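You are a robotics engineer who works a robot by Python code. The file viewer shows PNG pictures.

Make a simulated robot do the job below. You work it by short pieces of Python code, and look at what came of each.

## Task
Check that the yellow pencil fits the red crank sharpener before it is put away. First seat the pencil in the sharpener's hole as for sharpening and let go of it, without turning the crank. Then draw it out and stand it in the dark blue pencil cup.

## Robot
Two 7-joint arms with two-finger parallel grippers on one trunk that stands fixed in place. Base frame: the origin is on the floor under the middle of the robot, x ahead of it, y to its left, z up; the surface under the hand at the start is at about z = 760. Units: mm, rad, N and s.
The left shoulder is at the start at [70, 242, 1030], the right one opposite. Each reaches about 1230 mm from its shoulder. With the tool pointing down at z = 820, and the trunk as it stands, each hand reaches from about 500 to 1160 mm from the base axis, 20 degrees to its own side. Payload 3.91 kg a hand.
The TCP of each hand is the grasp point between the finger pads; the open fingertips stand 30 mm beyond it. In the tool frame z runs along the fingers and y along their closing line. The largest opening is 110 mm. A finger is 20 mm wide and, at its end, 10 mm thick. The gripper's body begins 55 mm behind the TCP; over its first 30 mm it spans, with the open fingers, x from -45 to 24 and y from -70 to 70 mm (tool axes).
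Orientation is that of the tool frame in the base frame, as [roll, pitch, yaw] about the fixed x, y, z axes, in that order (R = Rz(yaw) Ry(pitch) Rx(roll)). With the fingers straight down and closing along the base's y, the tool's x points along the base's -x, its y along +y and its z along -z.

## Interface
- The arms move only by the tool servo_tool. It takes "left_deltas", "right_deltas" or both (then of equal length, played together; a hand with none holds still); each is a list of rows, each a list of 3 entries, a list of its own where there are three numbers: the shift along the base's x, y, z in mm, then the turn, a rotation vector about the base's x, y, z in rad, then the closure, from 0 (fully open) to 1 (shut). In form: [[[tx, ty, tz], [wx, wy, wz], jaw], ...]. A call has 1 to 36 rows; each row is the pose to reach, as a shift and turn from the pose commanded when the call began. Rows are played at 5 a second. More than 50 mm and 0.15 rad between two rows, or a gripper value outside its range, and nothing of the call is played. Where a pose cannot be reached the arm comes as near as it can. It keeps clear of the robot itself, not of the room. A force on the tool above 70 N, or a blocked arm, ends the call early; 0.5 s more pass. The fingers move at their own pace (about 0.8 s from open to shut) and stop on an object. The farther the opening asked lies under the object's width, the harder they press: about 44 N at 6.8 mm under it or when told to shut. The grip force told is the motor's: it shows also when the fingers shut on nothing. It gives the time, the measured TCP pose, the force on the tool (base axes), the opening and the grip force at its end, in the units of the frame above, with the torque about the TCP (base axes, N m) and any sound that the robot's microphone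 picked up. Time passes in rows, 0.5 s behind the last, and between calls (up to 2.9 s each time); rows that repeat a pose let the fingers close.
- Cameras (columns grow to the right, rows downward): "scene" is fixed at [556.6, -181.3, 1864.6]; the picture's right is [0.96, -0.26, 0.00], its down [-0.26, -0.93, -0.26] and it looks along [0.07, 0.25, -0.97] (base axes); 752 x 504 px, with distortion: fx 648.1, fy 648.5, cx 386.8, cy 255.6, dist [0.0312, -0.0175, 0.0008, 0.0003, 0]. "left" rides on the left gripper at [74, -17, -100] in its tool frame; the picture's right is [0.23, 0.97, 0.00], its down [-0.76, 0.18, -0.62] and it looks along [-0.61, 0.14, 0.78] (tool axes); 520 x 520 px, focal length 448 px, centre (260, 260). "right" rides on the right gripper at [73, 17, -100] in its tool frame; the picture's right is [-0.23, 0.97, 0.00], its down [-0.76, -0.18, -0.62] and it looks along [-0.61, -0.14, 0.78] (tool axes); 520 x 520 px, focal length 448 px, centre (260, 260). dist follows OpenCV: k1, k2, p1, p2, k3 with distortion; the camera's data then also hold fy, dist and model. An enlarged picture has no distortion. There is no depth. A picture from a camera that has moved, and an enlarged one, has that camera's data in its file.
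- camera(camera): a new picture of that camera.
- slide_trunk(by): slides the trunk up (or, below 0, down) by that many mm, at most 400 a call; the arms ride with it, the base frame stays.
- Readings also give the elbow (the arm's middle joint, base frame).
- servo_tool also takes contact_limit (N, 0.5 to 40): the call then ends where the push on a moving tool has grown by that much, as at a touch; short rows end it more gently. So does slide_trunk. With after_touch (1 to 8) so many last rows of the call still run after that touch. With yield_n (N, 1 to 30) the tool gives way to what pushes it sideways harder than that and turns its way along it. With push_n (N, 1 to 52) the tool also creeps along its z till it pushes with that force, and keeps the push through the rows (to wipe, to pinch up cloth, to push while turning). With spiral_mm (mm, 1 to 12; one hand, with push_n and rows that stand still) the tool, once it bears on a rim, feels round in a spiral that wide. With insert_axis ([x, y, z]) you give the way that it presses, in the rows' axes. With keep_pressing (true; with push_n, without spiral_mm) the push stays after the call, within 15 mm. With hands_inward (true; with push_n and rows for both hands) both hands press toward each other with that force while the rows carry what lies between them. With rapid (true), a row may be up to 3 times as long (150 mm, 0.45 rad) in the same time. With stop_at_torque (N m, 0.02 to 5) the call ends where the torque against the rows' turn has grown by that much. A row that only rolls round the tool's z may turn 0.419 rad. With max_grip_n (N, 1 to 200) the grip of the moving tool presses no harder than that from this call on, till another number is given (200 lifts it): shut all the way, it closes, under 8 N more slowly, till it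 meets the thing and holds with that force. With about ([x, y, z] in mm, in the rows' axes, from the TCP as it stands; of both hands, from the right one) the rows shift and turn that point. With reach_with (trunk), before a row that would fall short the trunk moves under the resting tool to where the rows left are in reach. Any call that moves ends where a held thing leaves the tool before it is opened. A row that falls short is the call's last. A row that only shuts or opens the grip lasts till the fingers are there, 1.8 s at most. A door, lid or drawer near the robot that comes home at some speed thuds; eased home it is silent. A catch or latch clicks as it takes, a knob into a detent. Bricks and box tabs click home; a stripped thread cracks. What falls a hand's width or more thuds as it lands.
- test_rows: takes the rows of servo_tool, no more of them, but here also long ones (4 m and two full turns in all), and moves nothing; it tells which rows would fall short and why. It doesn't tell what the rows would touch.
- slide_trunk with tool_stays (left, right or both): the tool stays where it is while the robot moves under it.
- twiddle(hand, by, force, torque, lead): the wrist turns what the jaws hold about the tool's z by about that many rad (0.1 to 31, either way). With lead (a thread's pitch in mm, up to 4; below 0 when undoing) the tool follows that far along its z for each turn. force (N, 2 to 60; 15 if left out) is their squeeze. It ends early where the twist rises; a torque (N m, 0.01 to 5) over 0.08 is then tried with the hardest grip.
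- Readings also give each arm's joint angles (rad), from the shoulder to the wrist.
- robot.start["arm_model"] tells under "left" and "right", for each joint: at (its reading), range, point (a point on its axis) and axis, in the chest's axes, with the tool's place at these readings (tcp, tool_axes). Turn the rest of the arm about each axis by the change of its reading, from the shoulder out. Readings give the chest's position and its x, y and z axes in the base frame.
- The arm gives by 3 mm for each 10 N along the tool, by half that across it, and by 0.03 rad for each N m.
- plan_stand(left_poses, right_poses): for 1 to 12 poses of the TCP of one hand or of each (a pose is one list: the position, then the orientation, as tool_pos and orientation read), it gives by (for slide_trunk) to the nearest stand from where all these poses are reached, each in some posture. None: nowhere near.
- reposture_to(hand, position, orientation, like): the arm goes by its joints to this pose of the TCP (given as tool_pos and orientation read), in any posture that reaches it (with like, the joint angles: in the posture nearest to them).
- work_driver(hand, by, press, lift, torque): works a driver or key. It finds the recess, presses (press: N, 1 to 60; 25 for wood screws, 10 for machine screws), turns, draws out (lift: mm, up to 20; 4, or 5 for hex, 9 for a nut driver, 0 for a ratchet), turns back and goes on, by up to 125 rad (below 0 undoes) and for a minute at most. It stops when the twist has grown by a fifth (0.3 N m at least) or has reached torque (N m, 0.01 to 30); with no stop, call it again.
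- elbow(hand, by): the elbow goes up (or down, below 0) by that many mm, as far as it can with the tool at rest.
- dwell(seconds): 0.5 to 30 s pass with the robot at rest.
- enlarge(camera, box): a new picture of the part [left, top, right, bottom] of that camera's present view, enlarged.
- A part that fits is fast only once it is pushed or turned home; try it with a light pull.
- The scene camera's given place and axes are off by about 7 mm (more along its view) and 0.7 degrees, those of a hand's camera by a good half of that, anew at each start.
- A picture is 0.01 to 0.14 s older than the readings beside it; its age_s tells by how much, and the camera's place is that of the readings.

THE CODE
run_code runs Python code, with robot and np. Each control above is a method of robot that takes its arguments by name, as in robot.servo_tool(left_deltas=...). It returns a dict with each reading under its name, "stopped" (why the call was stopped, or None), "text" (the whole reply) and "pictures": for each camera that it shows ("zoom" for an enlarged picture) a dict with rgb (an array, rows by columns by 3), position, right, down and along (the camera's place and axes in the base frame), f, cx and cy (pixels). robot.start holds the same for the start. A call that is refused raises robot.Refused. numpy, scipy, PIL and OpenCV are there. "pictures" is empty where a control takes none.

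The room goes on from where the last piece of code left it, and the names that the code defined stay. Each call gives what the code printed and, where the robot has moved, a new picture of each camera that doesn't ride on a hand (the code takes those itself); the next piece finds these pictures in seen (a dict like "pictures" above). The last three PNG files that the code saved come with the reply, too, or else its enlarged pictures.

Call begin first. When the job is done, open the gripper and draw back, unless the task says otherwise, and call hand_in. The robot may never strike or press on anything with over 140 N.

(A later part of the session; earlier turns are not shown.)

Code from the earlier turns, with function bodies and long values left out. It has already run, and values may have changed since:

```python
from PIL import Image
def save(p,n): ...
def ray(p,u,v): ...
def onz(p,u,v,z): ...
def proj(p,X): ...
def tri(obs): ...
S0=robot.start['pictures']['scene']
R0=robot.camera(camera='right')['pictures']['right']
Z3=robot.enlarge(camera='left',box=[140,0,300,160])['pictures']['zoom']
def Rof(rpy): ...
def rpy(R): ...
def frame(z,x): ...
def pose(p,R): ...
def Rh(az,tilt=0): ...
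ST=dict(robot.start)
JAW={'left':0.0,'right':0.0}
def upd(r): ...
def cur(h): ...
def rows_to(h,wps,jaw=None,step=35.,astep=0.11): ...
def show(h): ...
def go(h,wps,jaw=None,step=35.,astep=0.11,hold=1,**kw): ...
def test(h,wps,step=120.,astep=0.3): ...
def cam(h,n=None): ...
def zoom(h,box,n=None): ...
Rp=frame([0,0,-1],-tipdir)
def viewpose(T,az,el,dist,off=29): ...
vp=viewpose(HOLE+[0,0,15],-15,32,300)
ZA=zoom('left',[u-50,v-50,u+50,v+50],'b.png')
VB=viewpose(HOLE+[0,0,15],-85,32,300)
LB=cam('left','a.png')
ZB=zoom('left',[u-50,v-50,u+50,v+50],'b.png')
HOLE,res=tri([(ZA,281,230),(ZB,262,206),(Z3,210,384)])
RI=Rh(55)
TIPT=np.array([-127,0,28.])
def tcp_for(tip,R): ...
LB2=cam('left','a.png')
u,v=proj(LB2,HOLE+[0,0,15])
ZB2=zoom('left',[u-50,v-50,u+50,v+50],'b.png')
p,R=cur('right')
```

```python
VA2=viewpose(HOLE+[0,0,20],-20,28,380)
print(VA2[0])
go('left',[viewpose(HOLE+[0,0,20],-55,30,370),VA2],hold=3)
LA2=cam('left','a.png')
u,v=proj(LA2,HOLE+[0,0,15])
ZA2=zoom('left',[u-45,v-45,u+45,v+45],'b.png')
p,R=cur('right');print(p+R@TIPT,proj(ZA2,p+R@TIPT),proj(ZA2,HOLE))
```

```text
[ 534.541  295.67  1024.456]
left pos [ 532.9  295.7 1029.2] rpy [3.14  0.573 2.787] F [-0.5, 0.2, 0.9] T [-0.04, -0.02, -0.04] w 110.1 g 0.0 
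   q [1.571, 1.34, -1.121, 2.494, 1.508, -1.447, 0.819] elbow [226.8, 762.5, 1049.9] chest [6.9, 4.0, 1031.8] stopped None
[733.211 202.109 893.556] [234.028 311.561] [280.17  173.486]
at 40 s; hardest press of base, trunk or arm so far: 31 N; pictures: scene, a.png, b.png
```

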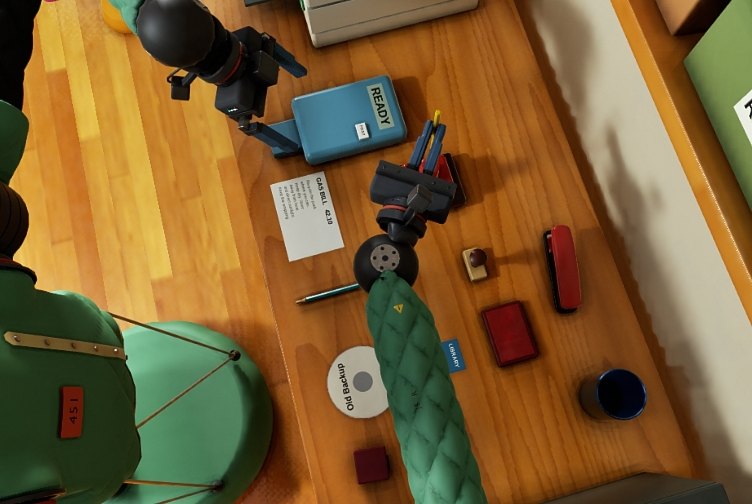

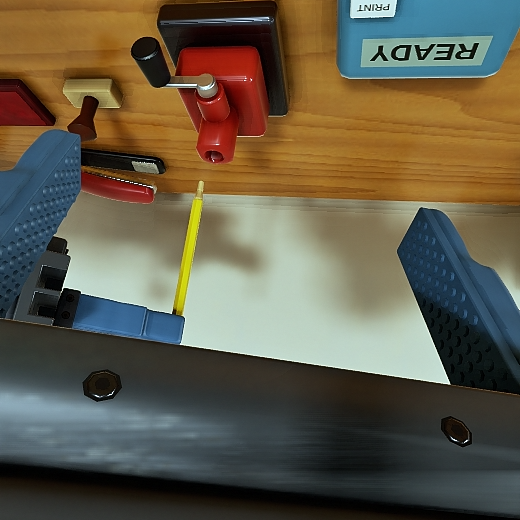

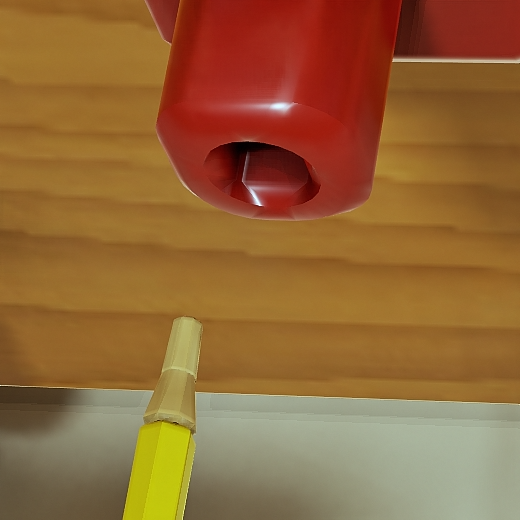

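```python
r=robot.dwell(seconds=0.5);print(r['text']);upd(r)
Zs=zoom('scene',[0,0,330,220],'a.png')
RC=cam('right','b.png')
Image.fromarray(np.hstack([S0['rgb'][:200,:400],seen['scene']['rgb'][:200,:400]]).astype(np.uint8)).resize((1600,400)).save('c.png')
print(onz(S0,128,10,0))
```

```text
clock: 40.5
left_tool_pos: [533.6, 295.0, 1027.6]
left_orientation: [-3.139, 0.575, 2.788]
left_wrist_force: [-0.5, -0.4, 0.5]
left_mean force: [0.18, 0.15, -0.36]
left_wrist_torque: [-0.01, 0.01, -0.01]
left_grip_width: 110.1
left_gripper_force: 0.1
left_joint angles: [1.571, 1.34, -1.121, 2.498, 1.508, -1.447, 0.822]
left_elbow: [226.8, 760.2, 1047.0]
right_tool_pos: [716.7, 179.7, 1020.4]
right_orientation: [2.02, -1.566, 2.082]
right_wrist_force: [-0.1, 0.3, 0.8]
right_mean force: [-0.39, -0.44, -0.1]
right_wrist_torque: [-0.01, 0.0, 0.0]
right_grip_width: 6.2
right_gripper_force: 36.7
right_joint angles: [1.569, 0.518, -1.583, 2.073, -0.031, -0.593, -1.552]
right_elbow: [562.0, -477.0, 1030.4]
the right forearm leant on something, up to 14 N
trunk travel left (down, up): [-478.0, 462.0]
chest position: [7.0, 4.2, 1032.1]
chest axes: [[1.0, 0.0001, -0.0062], [-0.0001, 1.0, -0.0036], [0.0062, 0.0036, 1.0]]
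hardest press of base, trunk or arm so far: 31 N
[  89.521 1334.95     0.   ]
at 40 s; hardest press of base, trunk or arm so far: 31 N; pictures: scene, a.png, b.png, c.png
```

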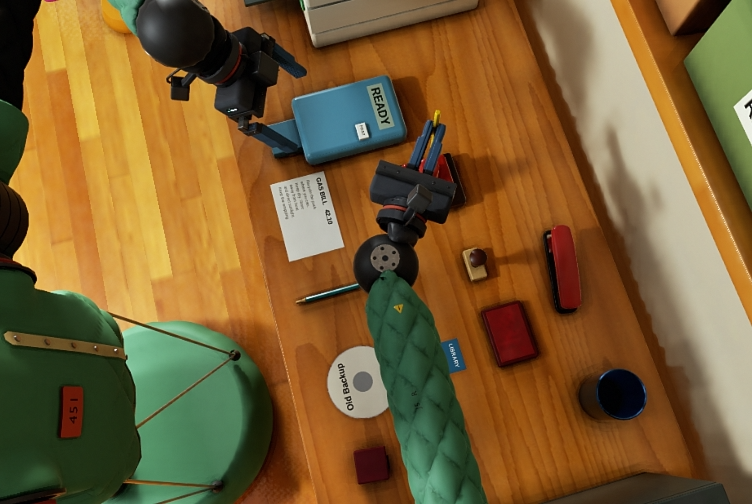

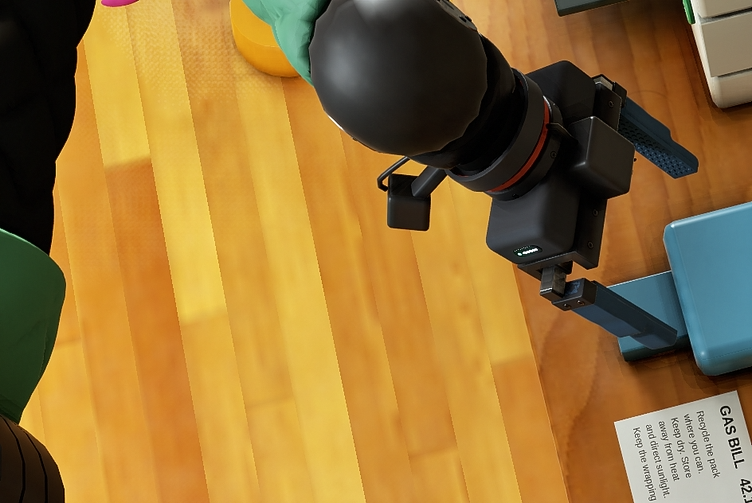

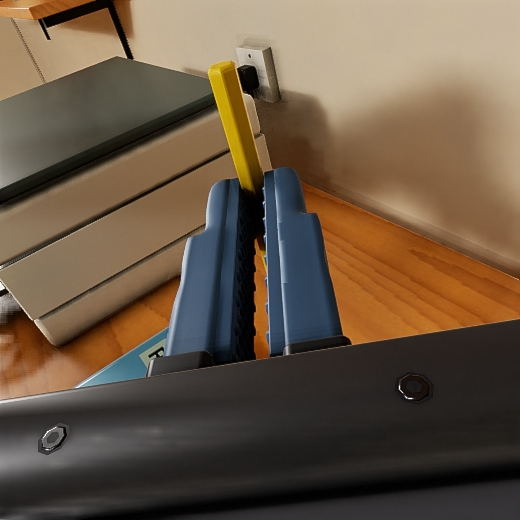

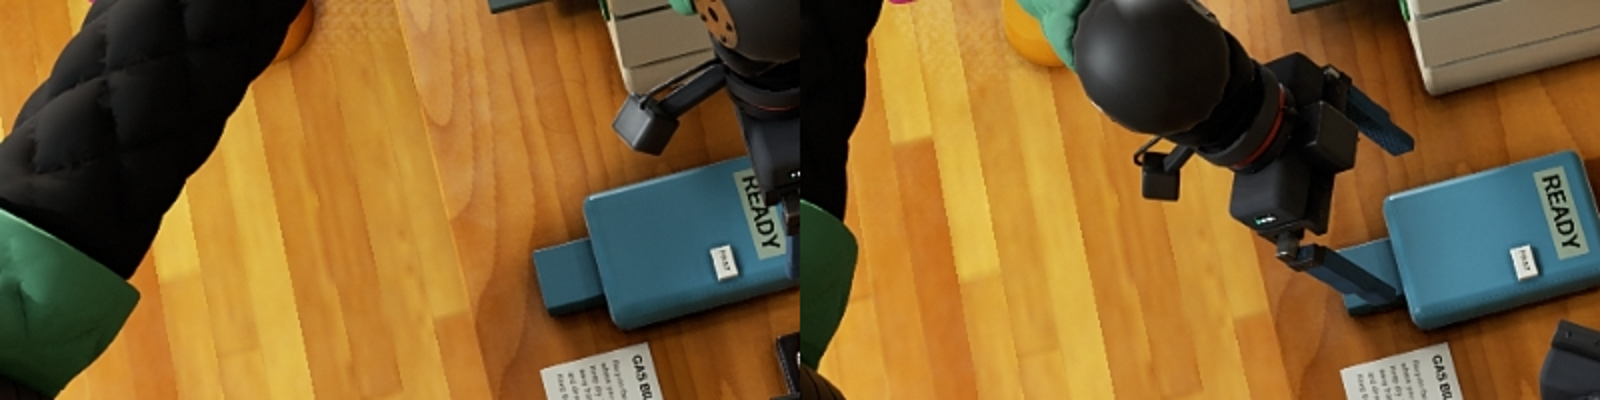

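```python
for uv in [(122,261),(110,266),(248,284)]: print('LB',uv,onz(LB,*uv,760))
for uv in [(128,0),(222,262)]: print('R0',uv,onz(R0,*uv,760))
for uv in [(520,504),(655,474),(700,478),(751,490)]:
    print('S',uv,[onz(seen['scene'],*uv,z) for z in (760,900,1000,1100)])
Zs=zoom('scene',[400,380,752,504],'a.png')
```

```text
LB (122, 261) [ 645.083 -369.441  760.   ]
LB (110, 266) [ 622.07  -412.263  760.   ]
LB (248, 284) [ 888.24  -358.191  760.   ]
R0 (128, 0) [ 664.034 -355.495  760.   ]
R0 (222, 262) [ 941.091 -356.822  760.   ]
S (520, 504) [array([ 731.34 , -345.505,  760.   ]), array([ 709.193, -324.694,  900.   ]), array([ 693.373, -309.828, 1000.   ]), array([ 677.554, -294.962, 1100.   ])]
S (655, 474) [array([ 954.573, -358.985,  760.   ]), array([ 904.133, -336.465,  900.   ]), array([ 868.105, -320.379, 1000.   ]), array([ 832.076, -304.293, 1100.   ])]
S (700, 478) [array([1021.463, -383.155,  760.   ]), array([ 962.545, -357.572,  900.   ]), array([ 920.461, -339.297, 1000.   ]), array([ 878.377, -321.023, 1100.   ])]
S (751, 490) [array([1092.222, -420.73 ,  760.   ]), array([1024.336, -390.384,  900.   ]), array([ 975.846, -368.709, 1000.   ]), array([ 927.356, -347.033, 1100.   ])]
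at 40 s; hardest press of base, trunk or arm so far: 31 N; pictures: a.png
```

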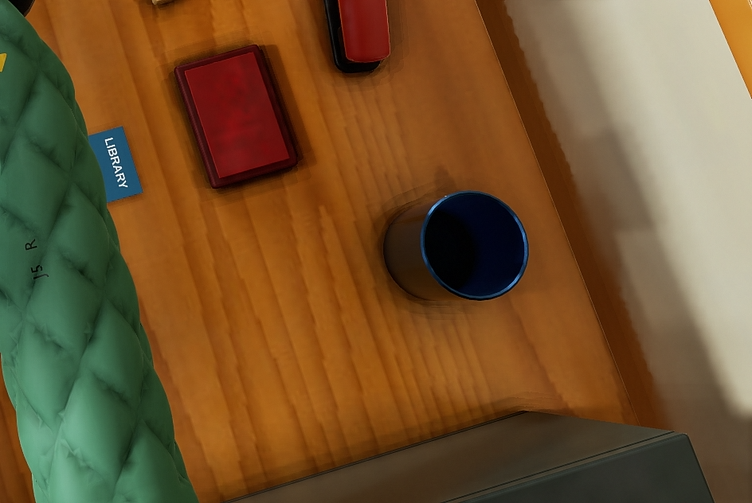

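```python
r=upd(robot.elbow(hand='right',by=200));print(r['text'])
r=upd(robot.dwell(seconds=0.5));print(r['text'])
Zs=zoom('scene',[400,380,752,504],'a.png')
```

```text
clock: 42.4
left_tool_pos: [535.0, 294.0, 1029.4]
left_orientation: [-3.141, 0.575, 2.788]
left_wrist_force: [0.0, -0.4, 0.0]
left_wrist_torque: [0.0, -0.03, 0.03]
left_grip_width: 110.1
left_gripper_force: 0.0
left_joint angles: [1.569, 1.342, -1.119, 2.498, 1.508, -1.445, 0.82]
left_elbow: [226.4, 760.8, 1052.0]
right_tool_pos: [718.3, 180.2, 1019.2]
right_orientation: [2.364, -1.567, 1.742]
right_wrist_force: [0.0, -0.6, 0.1]
right_wrist_torque: [-0.01, -0.01, 0.01]
right_grip_width: 6.2
right_gripper_force: 36.1
right_joint angles: [1.976, 0.428, -2.028, 2.075, -0.368, -0.681, -0.883]
right_elbow: [542.8, -437.6, 1219.1]
the right forearm leant on something, up to 15 N
trunk travel left (down, up): [-478.0, 462.0]
chest position: [8.1, 2.5, 1032.1]
chest axes: [[1.0, -0.0001, -0.0081], [0.0001, 1.0, -0.0028], [0.0081, 0.0028, 1.0]]
hardest press of base, trunk or arm so far: 31 N
clock: 42.9
left_tool_pos: [532.8, 295.6, 1028.5]
left_orientation: [3.141, 0.574, 2.79]
left_wrist_force: [0.8, 1.0, -0.2]
left_mean force: [-0.04, -0.19, 0.14]
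left_wrist_torque: [0.02, 0.03, 0.01]
left_grip_width: 110.1
left_gripper_force: 0.1
left_joint angles: [1.569, 1.342, -1.119, 2.499, 1.508, -1.445, 0.82]
left_elbow: [223.7, 765.2, 1051.9]
right_tool_pos: [718.0, 180.3, 1019.6]
right_orientation: [2.306, -1.567, 1.798]
right_wrist_force: [-0.2, -1.3, 0.8]
right_mean force: [0.19, -0.02, -0.12]
right_wrist_torque: [0.01, 0.0, -0.02]
right_grip_width: 6.2
right_gripper_force: 36.2
right_joint angles: [1.977, 0.429, -2.028, 2.075, -0.367, -0.681, -0.885]
right_elbow: [542.8, -437.6, 1219.1]
trunk travel left (down, up): [-478.0, 462.0]
chest position: [7.9, 2.6, 1032.1]
chest axes: [[1.0, 0.0, -0.0078], [0.0, 1.0, -0.0029], [0.0078, 0.0029, 1.0]]
hardest press of base, trunk or arm so far: 31 N
at 43 s; hardest press of base, trunk or arm so far: 31 N; pictures: scene, a.png
```

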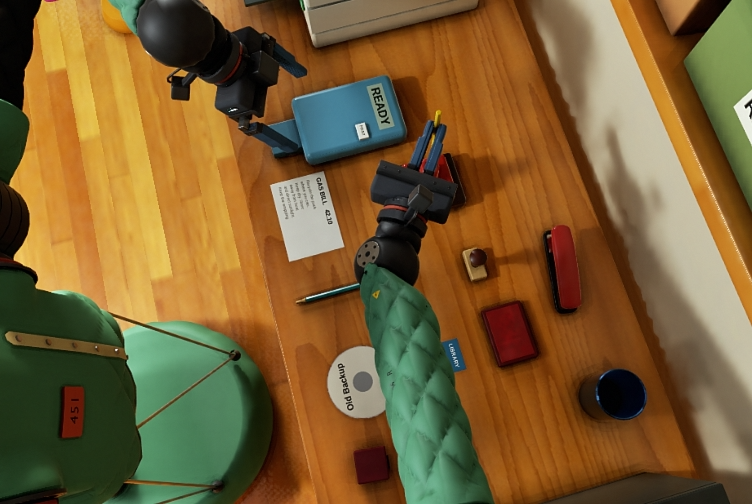

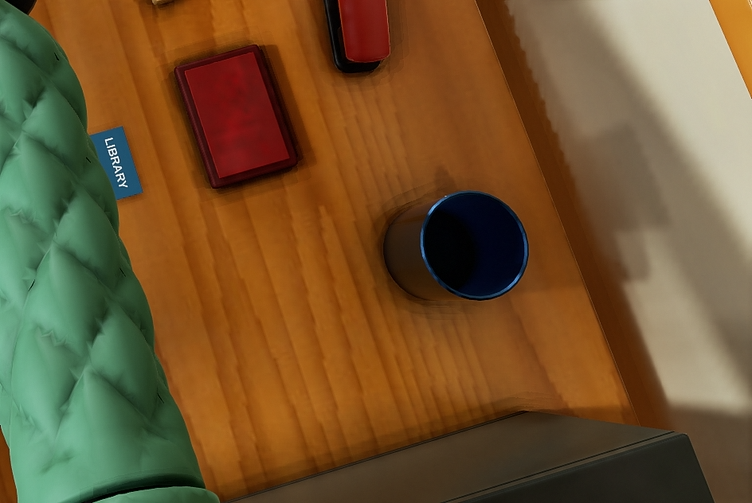

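```python
_show=show
def show(h):
    _show(h)
    for l in ST['text'].split('\n'):
        if any(w in l for w in ('leant','sound','heard','click','thud','touch','short')): print('  !!',l)
Hh,res=tri([(ZB2,261,160),(ZA2,263,175)]);print('hole',Hh,res)
T,res=tri([(ZB2,207,356),(ZA2,188,323)]);print('tip',T,res,T-Hh)
# pencil axis from two planes
def plane(p,a,b):
    o,d1=ray(p,*a);_,d2=ray(p,*b);n=np.cross(d1,d2);return n/np.linalg.norm(n)
def axis_px(p,rows,xr):
    im=p['rgb'].astype(float);out=[]
    for v in rows:
        s=im[v,xr[0]:xr[1]];m=(s[:,0]>110)&(s[:,1]>0.78*s[:,0])&(s[:,2]<0.3*s[:,0])
        i=np.where(m)[0]
        if len(i)>3: out.append((xr[0]+(i.min()+i.max())/2+0.5,v+0.5,len(i)))
    return np.array(out)
a=axis_px(LB2,range(215,340,5),(165,215));b=axis_px(LA2,range(205,312,5),(168,210))
def fit(a):
    c=np.polyfit(a[:,1],a[:,0],1);print(np.abs(np.polyval(c,a[:,1])-a[:,0]).max());return (np.polyval(c,a[0,1]),a[0,1]),(np.polyval(c,a[-1,1]),a[-1,1])
d=np.cross(plane(LB2,*fit(a)),plane(LA2,*fit(b)));d/=d[2];print('axis',d)
print(cur('right')[1])
LA3=cam('left')
u,v=proj(LA3,HOLE+[0,0,15])
ZA3=zoom('left',[u-45,v-45,u+45,v+45],'b.png')
```

```text
hole [732.191 203.561 870.316] [1.16, 1.16]
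tip [730.259 197.018 896.477] [0.86, 0.86] [-1.932 -6.543 26.161]
0.6092307692307486
1.6541501976284962
axis [-0.002  0.013  1.   ]
[[-0.001  0.821  0.572]
 [ 0.004 -0.572  0.821]
 [ 1.     0.003 -0.003]]
at 43 s; hardest press of base, trunk or arm so far: 31 N; pictures: b.png
```

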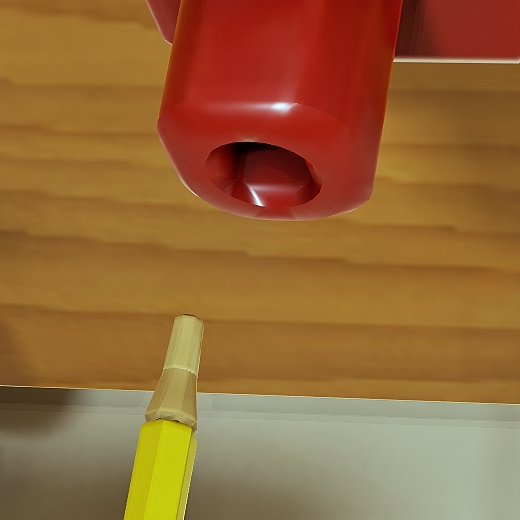

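```python
def nudge(h,d,w=(0,0,0),n=4,hold=2,jaw=None,**kw):
    j=JAW[h] if jaw is None else jaw
    rows=[[(np.array(d,float)*i/n).tolist(),(np.array(w,float)*i/n).tolist(),float(j)] for i in range(1,n+1)]
    rows+=[rows[-1]]*hold
    r=upd(robot.servo_tool(**{h+'_deltas':rows},**kw));JAW[h]=j;show(h);return r
p,R=cur('right')
nudge('right',[1.7,6.3,-18],[0.008,0,0],about=(R@TIPT).tolist())
LA3=cam('left')
u,v=proj(LA3,HOLE+[0,0,10])
ZA3=zoom('left',[u-45,v-45,u+45,v+45],'a.png')
go('left',[viewpose(HOLE+[0,0,20],-55,30,370),viewpose(HOLE+[0,0,20],-90,28,320)],hold=3)
LB3=cam('left','c.png')
u,v=proj(LB3,HOLE+[0,0,10])
ZB3=zoom('left',[u-45,v-45,u+45,v+45],'b.png');show('right')
```

```text
right pos [ 720.7  185.8 1001.5] rpy [-0.065 -1.567 -2.114] F [0.5, 0.5, -0.5] T [-0.02, 0.03, 0.01] w 6.2 g 36.1 
   q [1.948, 0.415, -2.032, 2.063, -0.4, -0.698, -0.874] elbow [552.0, -430.0, 1202.6] chest [9.2, 2.7, 1030.8] stopped None
left pos [753.8 368.6 993.1] rpy [-3.135  0.576  1.575] F [-0.3, 0.3, 0.3] T [-0.02, -0.02, 0.0] w 110.1 g 0.2 
   q [1.415, 1.119, -1.126, 1.756, 2.014, -1.527, -0.888] elbow [335.7, 714.0, 1007.1] chest [9.5, 2.4, 1032.7] stopped None
right pos [ 720.5  185.3 1001.9] rpy [-0.077 -1.566 -2.101] F [0.1, 0.1, 0.3] T [0.0, -0.02, 0.0] w 6.2 g 36.9 
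   q [1.944, 0.414, -2.032, 2.065, -0.403, -0.703, -0.876] elbow [550.3, -430.0, 1200.8] chest [9.5, 2.4, 1032.7] stopped None
at 48 s; hardest press of base, trunk or arm so far: 31 N; pictures: scene, a.png, c.png, b.png
```

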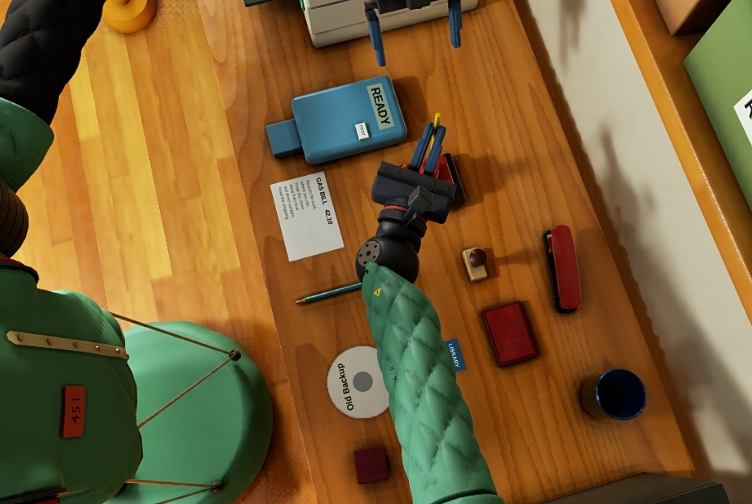

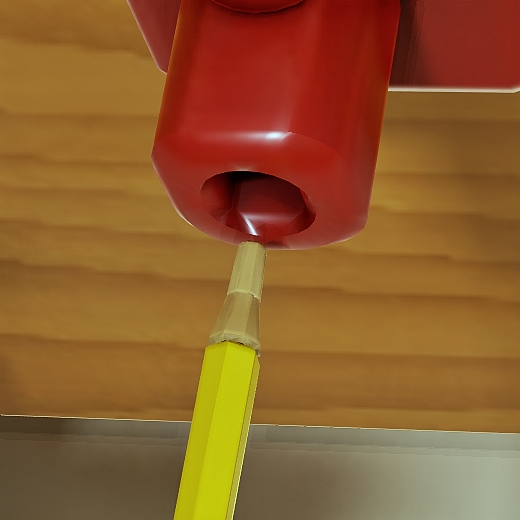

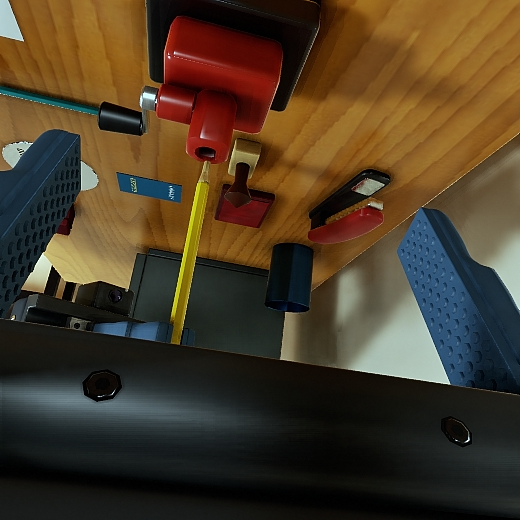

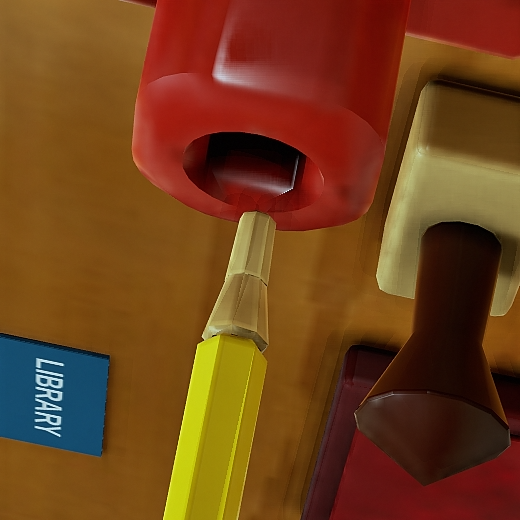

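```python
Hh,res=tri([(ZB3,253,173),(ZA3,259,205)]);T,res2=tri([(ZB3,259,218),(ZA3,252,246)]);print(Hh,res,T,res2,T-Hh)
z_tip0=cur('right')[0][2]-(T-Hh)[2]   # TCP height with the tip level with the mouth
print(z_tip0)
nudge('right',[-1.7,0.6,-3],n=2)
nudge('right',[0,0,-20],n=8,hold=1,contact_limit=3)
LB4=cam('left')
ZB4=zoom('left',[u-45,v-45,u+45,v+45],'b.png')
print('depth',z_tip0-cur('right')[0][2])
```

```text
[732.169 203.869 869.492] [1.99, 1.99] [733.922 203.321 875.207] [2.1, 2.1] [ 1.753 -0.548  5.715]
996.1846892221832
right pos [718.6 186.  996.9] rpy [-0.095 -1.567 -2.086] F [-0.8, 0.0, -0.4] T [0.0, -0.02, 0.0] w 6.2 g 36.8 
   q [1.939, 0.412, -2.033, 2.068, -0.405, -0.71, -0.88] elbow [549.9, -429.0, 1203.7] chest [9.6, 2.4, 1032.7] stopped None
right pos [718.5 187.8 994.1] rpy [ 0.008 -1.566 -2.185] F [0.2, 0.1, 0.9] T [0.01, 0.01, 0.0] w 6.2 g 36.7 
   q [1.932, 0.412, -2.032, 2.068, -0.408, -0.712, -0.881] elbow [552.9, -427.2, 1197.7] chest [9.7, 2.5, 1032.6] stopped stopped in row 4 (right hand): the force on the tool changed by as much as was asked; the commanded pose now lies on the row's line, as far along as the tool got
depth 2.084689222183215
at 50 s; hardest press of base, trunk or arm so far: 31 N; pictures: scene, b.png
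```

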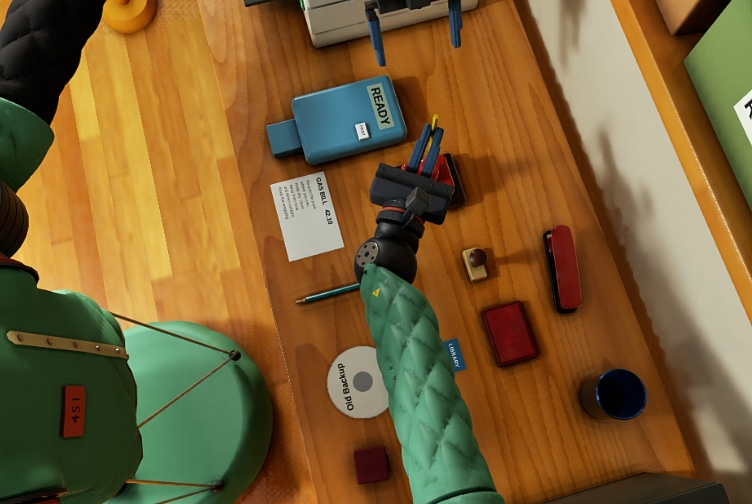

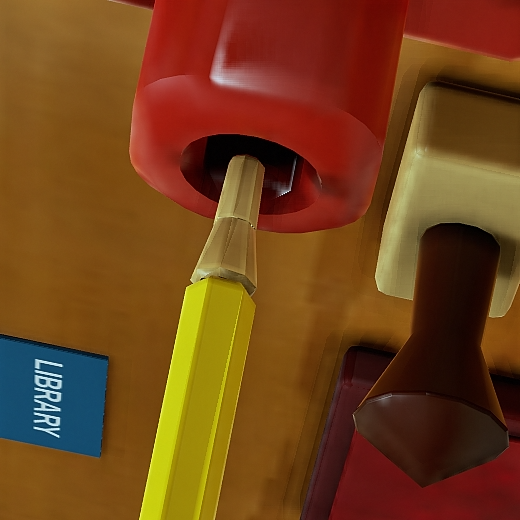

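```python
nudge('right',[0,0,3],n=1)
go('left',[viewpose(HOLE+[0,0,20],-55,30,370),viewpose(HOLE+[0,0,20],-15,30,370)],hold=3)
LA4=cam('left','c.png')
u,v=proj(LA4,HOLE+[0,0,5])
ZA4=zoom('left',[u-43,v-43,u+43,v+43],'a.png');show('right')
```

```text
right pos [718.7 188.1 996.5] rpy [-0.112 -1.568 -2.069] F [0.2, -0.6, 0.3] T [0.0, 0.01, 0.01] w 6.2 g 37.0 
   q [1.936, 0.412, -2.032, 2.066, -0.405, -0.709, -0.881] elbow [550.6, -431.3, 1200.1] chest [9.6, 2.5, 1032.7] stopped None
left pos [ 539.9  274.7 1027.2] rpy [-3.14   0.545  2.879] F [-0.7, -0.2, -0.6] T [0.0, 0.04, -0.03] w 110.1 g 0.2 
   q [1.59, 1.258, -1.133, 2.494, 1.48, -1.534, 0.97] elbow [269.0, 744.0, 1050.6] chest [8.5, 2.5, 1030.4] stopped None
right pos [718.8 187.8 996.5] rpy [-0.131 -1.567 -2.046] F [0.6, -0.1, 0.1] T [-0.01, 0.0, -0.01] w 6.2 g 36.4 
   q [1.937, 0.412, -2.03, 2.065, -0.401, -0.705, -0.881] elbow [549.5, -427.3, 1200.1] chest [8.5, 2.5, 1030.4] stopped None
at 54 s; hardest press of base, trunk or arm so far: 31 N; pictures: scene, c.png, a.png
```

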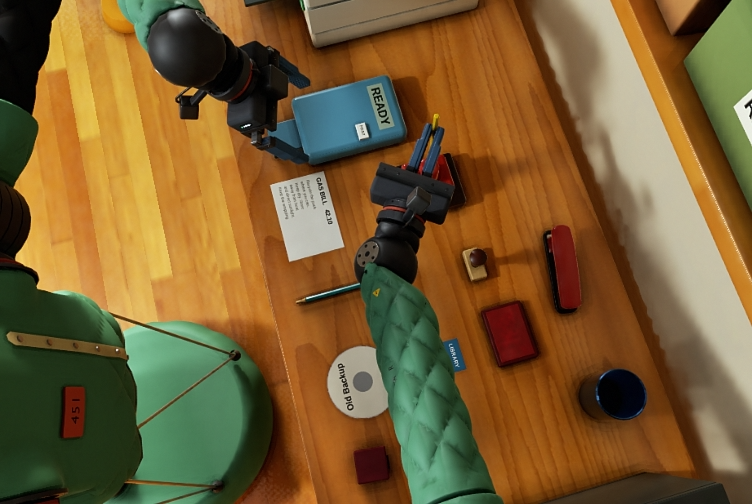

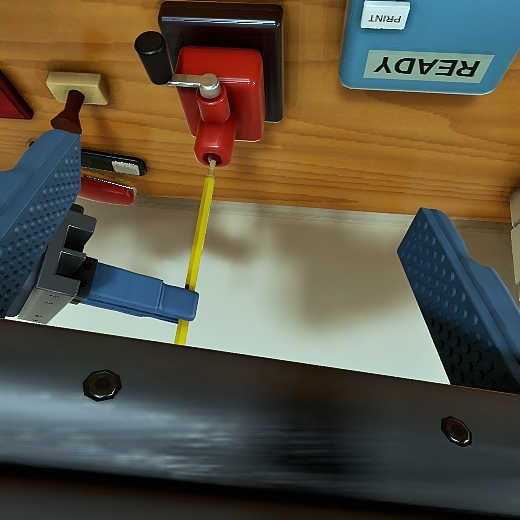

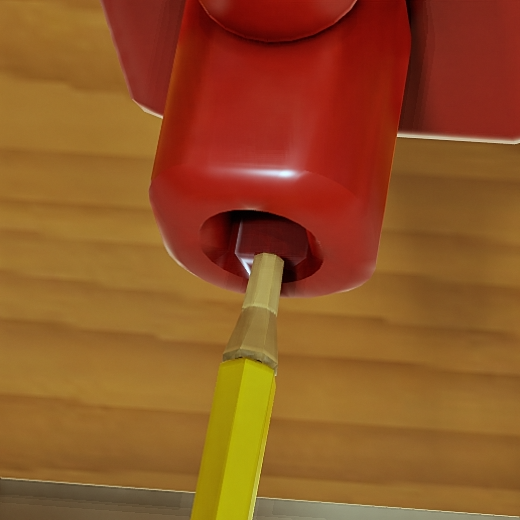

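```python
nudge('right',[-0.2,-1.0,0],n=1)
r=nudge('right',[0,0,-16],n=8,hold=2,contact_limit=5)
print(r['text'])
ZA5=zoom('left',[u-43,v-43,u+43,v+43],'a.png')
print('depth',z_tip0-cur('right')[0][2])
```

```text
right pos [719.8 186.9 997.2] rpy [-0.088 -1.568 -2.09 ] F [0.0, -0.2, -0.4] T [0.01, -0.03, 0.0] w 6.2 g 37.0 
   q [1.939, 0.414, -2.03, 2.066, -0.401, -0.705, -0.881] elbow [549.5, -427.3, 1200.1] chest [8.4, 2.5, 1030.4] stopped None
right pos [717.9 186.9 995.2] rpy [ 0.003 -1.565 -2.185] F [0.0, 1.7, -0.4] T [-0.01, -0.1, 0.02] w 6.2 g 36.8 
   q [1.932, 0.414, -2.028, 2.066, -0.405, -0.709, -0.885] elbow [552.9, -430.2, 1197.4] chest [8.5, 2.7, 1030.3] stopped stopped in row 4 (right hand): the force on the tool changed by as much as was asked; the commanded pose now lies on the row's line, as far along as the tool got
clock: 56.0
left_tool_pos: [539.9, 275.1, 1027.1]
left_orientation: [-3.138, 0.545, 2.879]
left_wrist_force: [-0.2, 0.2, 0.2]
left_wrist_torque: [0.01, 0.01, -0.01]
left_grip_width: 110.1
left_gripper_force: 0.1
left_joint angles: [1.59, 1.258, -1.133, 2.492, 1.482, -1.534, 0.969]
left_elbow: [269.0, 744.0, 1050.6]
right_tool_pos: [717.9, 186.9, 995.2]
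right_orientation: [0.003, -1.565, -2.185]
right_wrist_force: [0.0, 1.7, -0.4]
right_wrist_torque: [-0.01, -0.1, 0.02]
right_grip_width: 6.2
right_gripper_force: 36.8
right_joint angles: [1.932, 0.414, -2.028, 2.066, -0.405, -0.709, -0.885]
right_elbow: [552.9, -430.2, 1197.4]
right joints allow a turn about the tool's z of: [5.236, -2.793]
trunk travel left (down, up): [-477.0, 463.0]
chest position: [8.5, 2.7, 1030.3]
chest axes: [[1.0, 0.0, -0.0082], [0.0, 1.0, -0.0029], [0.0082, 0.0029, 1.0]]
hardest press of base, trunk or arm so far: 31 N
stopped in row 4 (right hand): the force on the tool changed by as much as was asked; the commanded pose now lies on the row's line, as far along as the tool got
depth 0.9846892221831922
at 56 s; hardest press of base, trunk or arm so far: 31 N; pictures: scene, a.png
```

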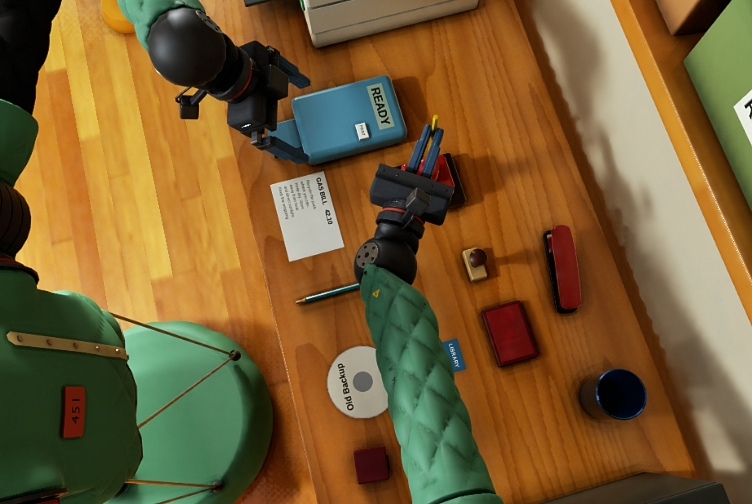

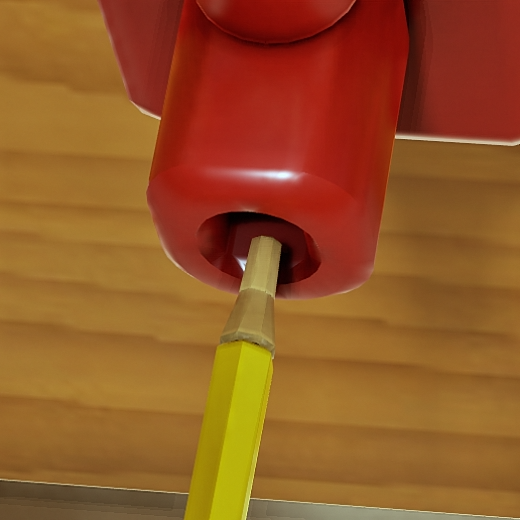

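```python
def meanF(h,s=1.0):
    r=upd(robot.dwell(seconds=s));print('mean',r[h+'_mean force'],'T',r[h+'_wrist_torque'],'pos',r[h+'_tool_pos']);return r
meanF('right')
nudge('right',[1.6,0.3,2],n=1)
meanF('right')
r=nudge('right',[0,0,-16],n=12,hold=2,contact_limit=4)
meanF('right')
ZA5=zoom('left',[u-43,v-43,u+43,v+43],'a.png')
RC=cam('right','b.png')
print('depth',z_tip0-cur('right')[0][2])
```

```text
mean [0.37, 0.0, 1.79] T [0.07, -0.02, 0.0] pos [718.5, 186.5, 993.6]
right pos [719.1 187.1 995.7] rpy [-0.162 -1.569 -2.018] F [-0.5, -0.4, 0.2] T [-0.01, -0.01, -0.01] w 6.2 g 37.2 
   q [1.934, 0.414, -2.026, 2.063, -0.403, -0.703, -0.885] elbow [551.7, -431.0, 1196.2] chest [8.5, 2.6, 1030.4] stopped None
mean [-0.07, -0.08, 0.14] T [-0.01, 0.01, -0.01] pos [719.1, 187.1, 995.9]
right pos [720.1 186.4 979.4] rpy [-1.057 -1.57  -1.125] F [-0.9, -1.2, -0.4] T [-0.06, 0.1, 0.03] w 6.2 g 36.2 
   q [1.906, 0.414, -2.03, 2.059, -0.422, -0.709, -0.888] elbow [559.6, -430.1, 1184.1] chest [8.4, 2.5, 1030.4] stopped None
mean [-0.89, -0.38, -0.37] T [-0.02, 0.08, 0.04] pos [720.2, 186.4, 979.5]
depth 16.684689222183238
at 63 s; hardest press of base, trunk or arm so far: 31 N; pictures: scene, a.png, b.png
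```

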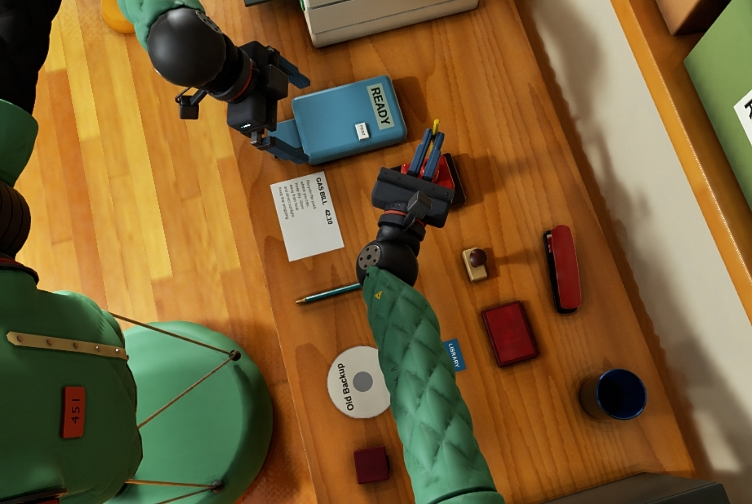

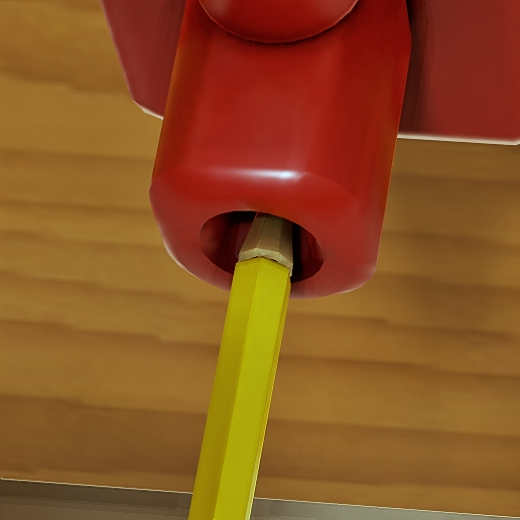

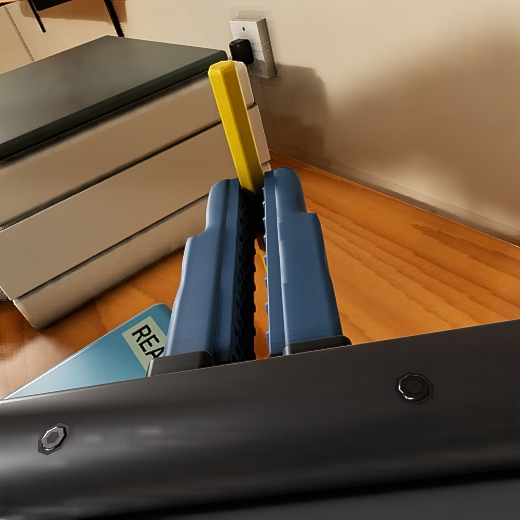

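```python
r=nudge('right',[-0.5,-0.1,-20],n=14,hold=2,contact_limit=4)
meanF('right')
print('depth',z_tip0-cur('right')[0][2])
LA5=cam('left','a.png')
```

```text
right pos [719.8 186.  960.2] rpy [-0.112 -1.566 -2.068] F [0.3, -0.1, -0.5] T [0.01, 0.02, -0.01] w 6.2 g 36.6 
   q [1.871, 0.412, -2.032, 2.058, -0.454, -0.723, -0.895] elbow [563.1, -432.3, 1165.3] chest [8.5, 2.6, 1030.4] stopped None
mean [-0.06, 0.09, -0.12] T [0.02, 0.0, -0.03] pos [719.8, 186.0, 960.3]
depth 35.88468922218328
at 67 s; hardest press of base, trunk or arm so far: 31 N; pictures: scene, a.png
```

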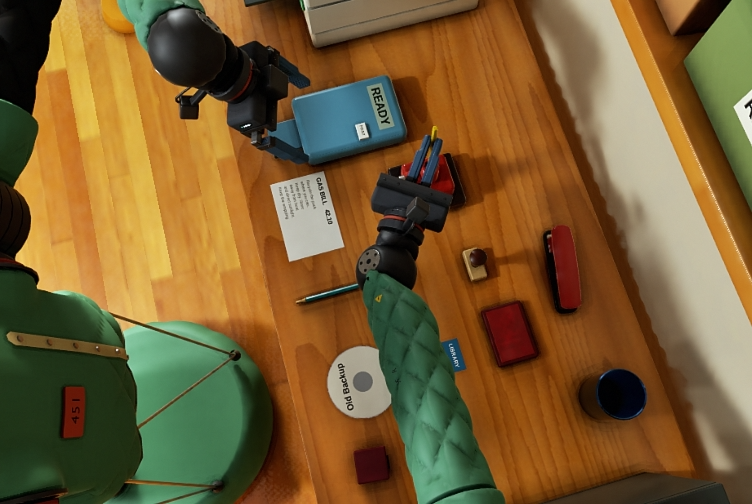

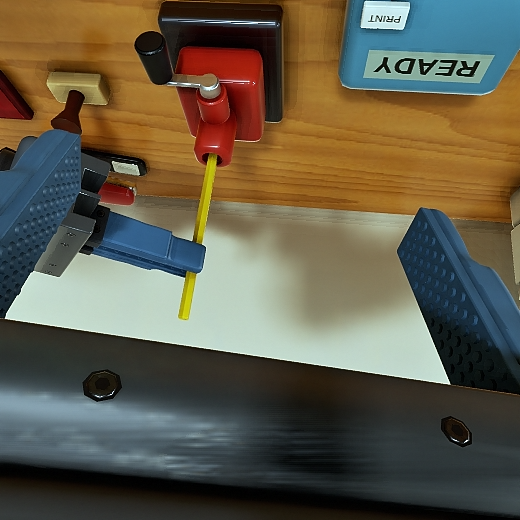

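```python
r=nudge('right',[0,0,-22],n=16,hold=2,contact_limit=4)
meanF('right')
print('depth',z_tip0-cur('right')[0][2])
LA5=cam('left','a.png')
RC=cam('right','b.png')
```

```text
right pos [720.8 187.1 954.7] rpy [-0.109 -1.566 -2.07 ] F [0.9, 0.7, -1.5] T [0.02, -0.02, -0.02] w 6.2 g 36.0 
   q [1.864, 0.41, -2.039, 2.056, -0.468, -0.728, -0.888] elbow [563.1, -428.7, 1162.6] chest [9.3, 2.1, 1029.1] stopped stopped in row 8 (right hand): the force on the tool changed by as much as was asked; the commanded pose now lies on the row's line, as far along as the tool got
mean [-0.73, -0.36, 2.2] T [0.02, 0.06, 0.04] pos [720.8, 186.7, 954.0]
depth 42.18468922218324
at 70 s; hardest press of base, trunk or arm so far: 31 N; pictures: scene, a.png, b.png
```

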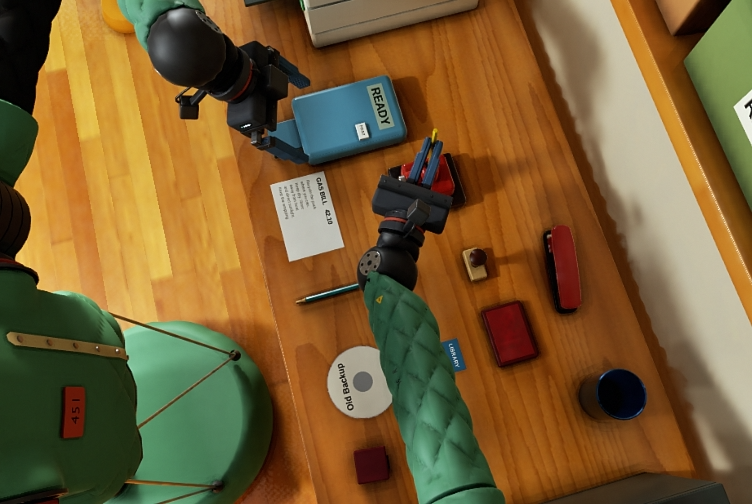

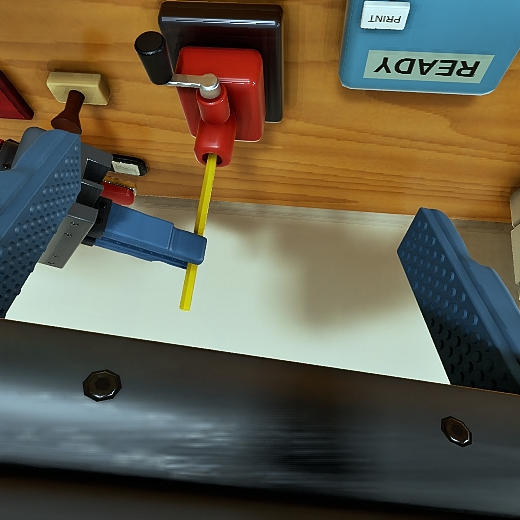

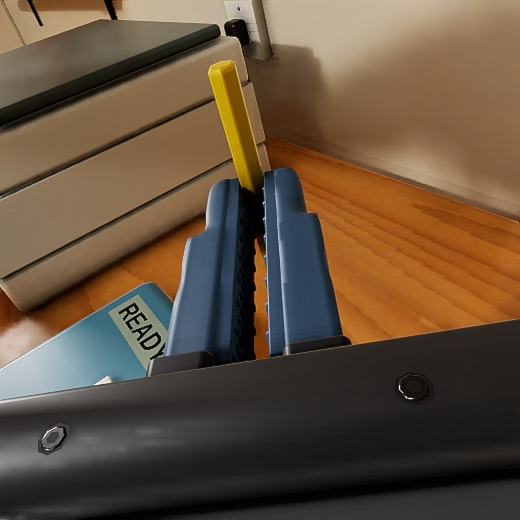

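```python
r=nudge('right',[-0.4,-0.1,-6],n=10,hold=2,contact_limit=7)
meanF('right')
print('depth',z_tip0-cur('right')[0][2])
RC2=cam('right')
print(np.abs(RC2['rgb'][55:180,200:270].astype(float)-RC['rgb'][55:180,200:270]).mean())
ZA6=zoom('left',[120,0,320,200],'a.png')
save(RC2,'b.png')
```

```text
right pos [721.2 186.5 952.1] rpy [ 0.074 -1.567 -2.254] F [0.0, -0.6, 2.8] T [-0.04, -0.02, -0.02] w 6.2 g 36.3 
   q [1.862, 0.41, -2.037, 2.053, -0.466, -0.728, -0.89] elbow [561.3, -427.0, 1159.5] chest [9.0, 2.0, 1029.1] stopped stopped in row 5 (right hand): the force on the tool changed by as much as was asked; the commanded pose now lies on the row's line, as far along as the tool got
mean [-0.23, -0.52, 2.51] T [0.01, -0.03, -0.02] pos [721.0, 186.6, 952.1]
depth 44.084689222183215
6.5976
at 73 s; hardest press of base, trunk or arm so far: 31 N; pictures: scene, a.png, b.png
```

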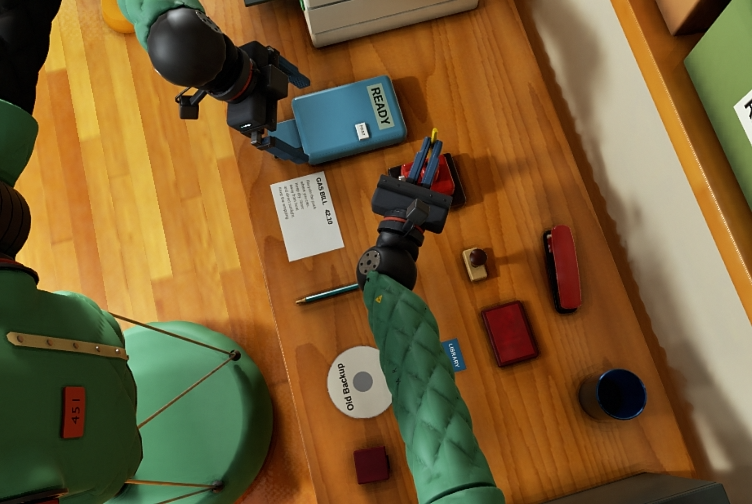

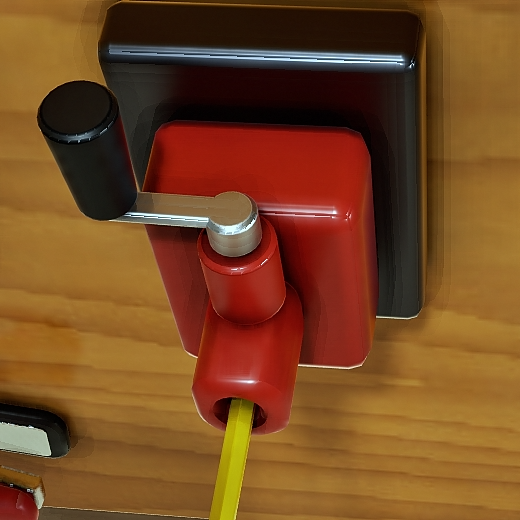

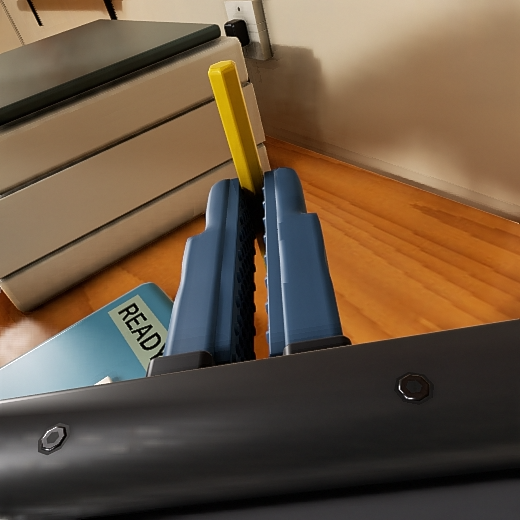

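```python
r=nudge('right',[0,0,-6],n=12,hold=2,contact_limit=7)
meanF('right')
print('depth',z_tip0-cur('right')[0][2])
LA6=cam('left')
ZA7=zoom('left',[140,240,230,330],'a.png')
```

```text
right pos [721.  186.5 952.2] rpy [-0.155 -1.566 -2.023] F [0.5, 0.1, 0.5] T [-0.01, 0.01, 0.0] w 6.2 g 37.2 
   q [1.861, 0.41, -2.035, 2.054, -0.466, -0.726, -0.892] elbow [561.6, -427.0, 1159.2] chest [9.3, 2.1, 1029.1] stopped stopped in row 9 (right hand): the force on the tool changed by as much as was asked; the commanded pose now lies on the row's line, as far along as the tool got
mean [0.24, -0.23, 0.68] T [0.01, -0.04, -0.02] pos [720.7, 186.5, 952.1]
depth 44.084689222183215
at 76 s; hardest press of base, trunk or arm so far: 31 N; pictures: scene, a.png
```

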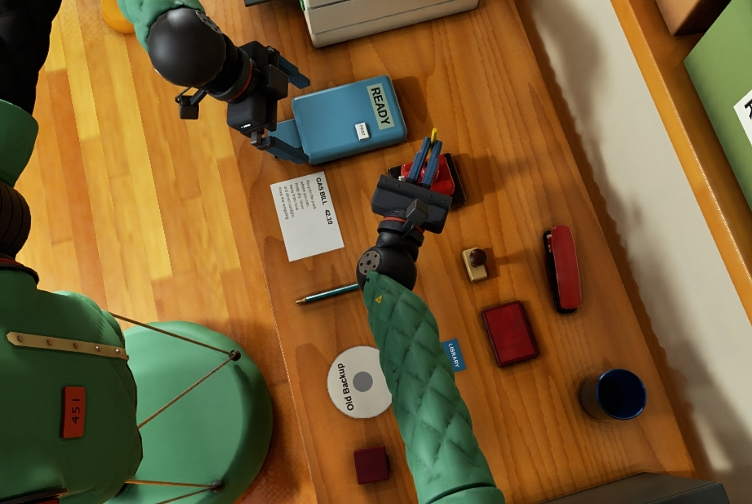

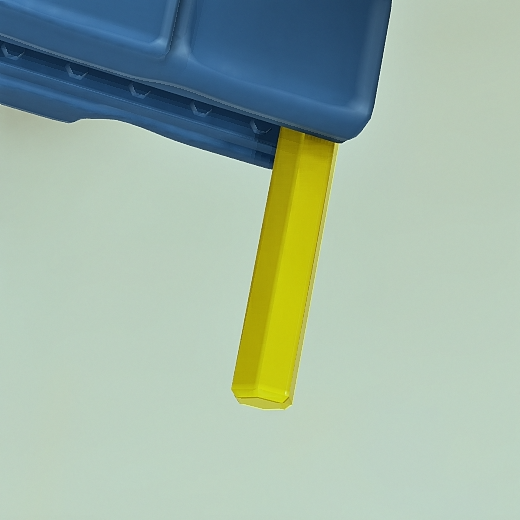

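```python
PSEAT,RSEAT=cur('right')
nudge('right',[0,0,0],n=1,hold=4,jaw=0.6)
nudge('right',-RSEAT[:,2]*50,n=5,hold=1)
r=upd(robot.dwell(seconds=3));print(r['text'].split('\n')[-3:])
LA7=cam('left','a.png')
RC3=cam('right','b.png')
ZA8=zoom('left',[140,240,230,330],'c.png')
```

```text
right pos [719.2 187.3 952.5] rpy [-0.011 -1.568 -2.166] F [-0.2, -0.5, 0.5] T [0.03, 0.0, -0.05] w 44.2 g 0.0 
   q [1.861, 0.41, -2.035, 2.054, -0.466, -0.728, -0.894] elbow [561.6, -427.0, 1159.2] chest [9.3, 2.1, 1029.2] stopped None
right pos [689.6 145.5 952.7] rpy [-0.056 -1.568 -2.123] F [0.1, 0.8, -0.1] T [0.03, 0.0, -0.01] w 44.2 g 0.0 
   q [1.868, 0.494, -2.049, 2.155, -0.478, -0.744, -0.918] elbow [545.0, -469.9, 1159.6] chest [8.3, 1.9, 1030.0] stopped None
['chest position: [8.4, 2.3, 1030.0]', 'chest axes: [[1.0, 0.0, -0.008], [0.0, 1.0, -0.0024], [0.008, 0.0024, 1.0]]', 'hardest press of base, trunk or arm so far: 31 N']
at 82 s; hardest press of base, trunk or arm so far: 31 N; pictures: scene, a.png, b.png, c.png
```

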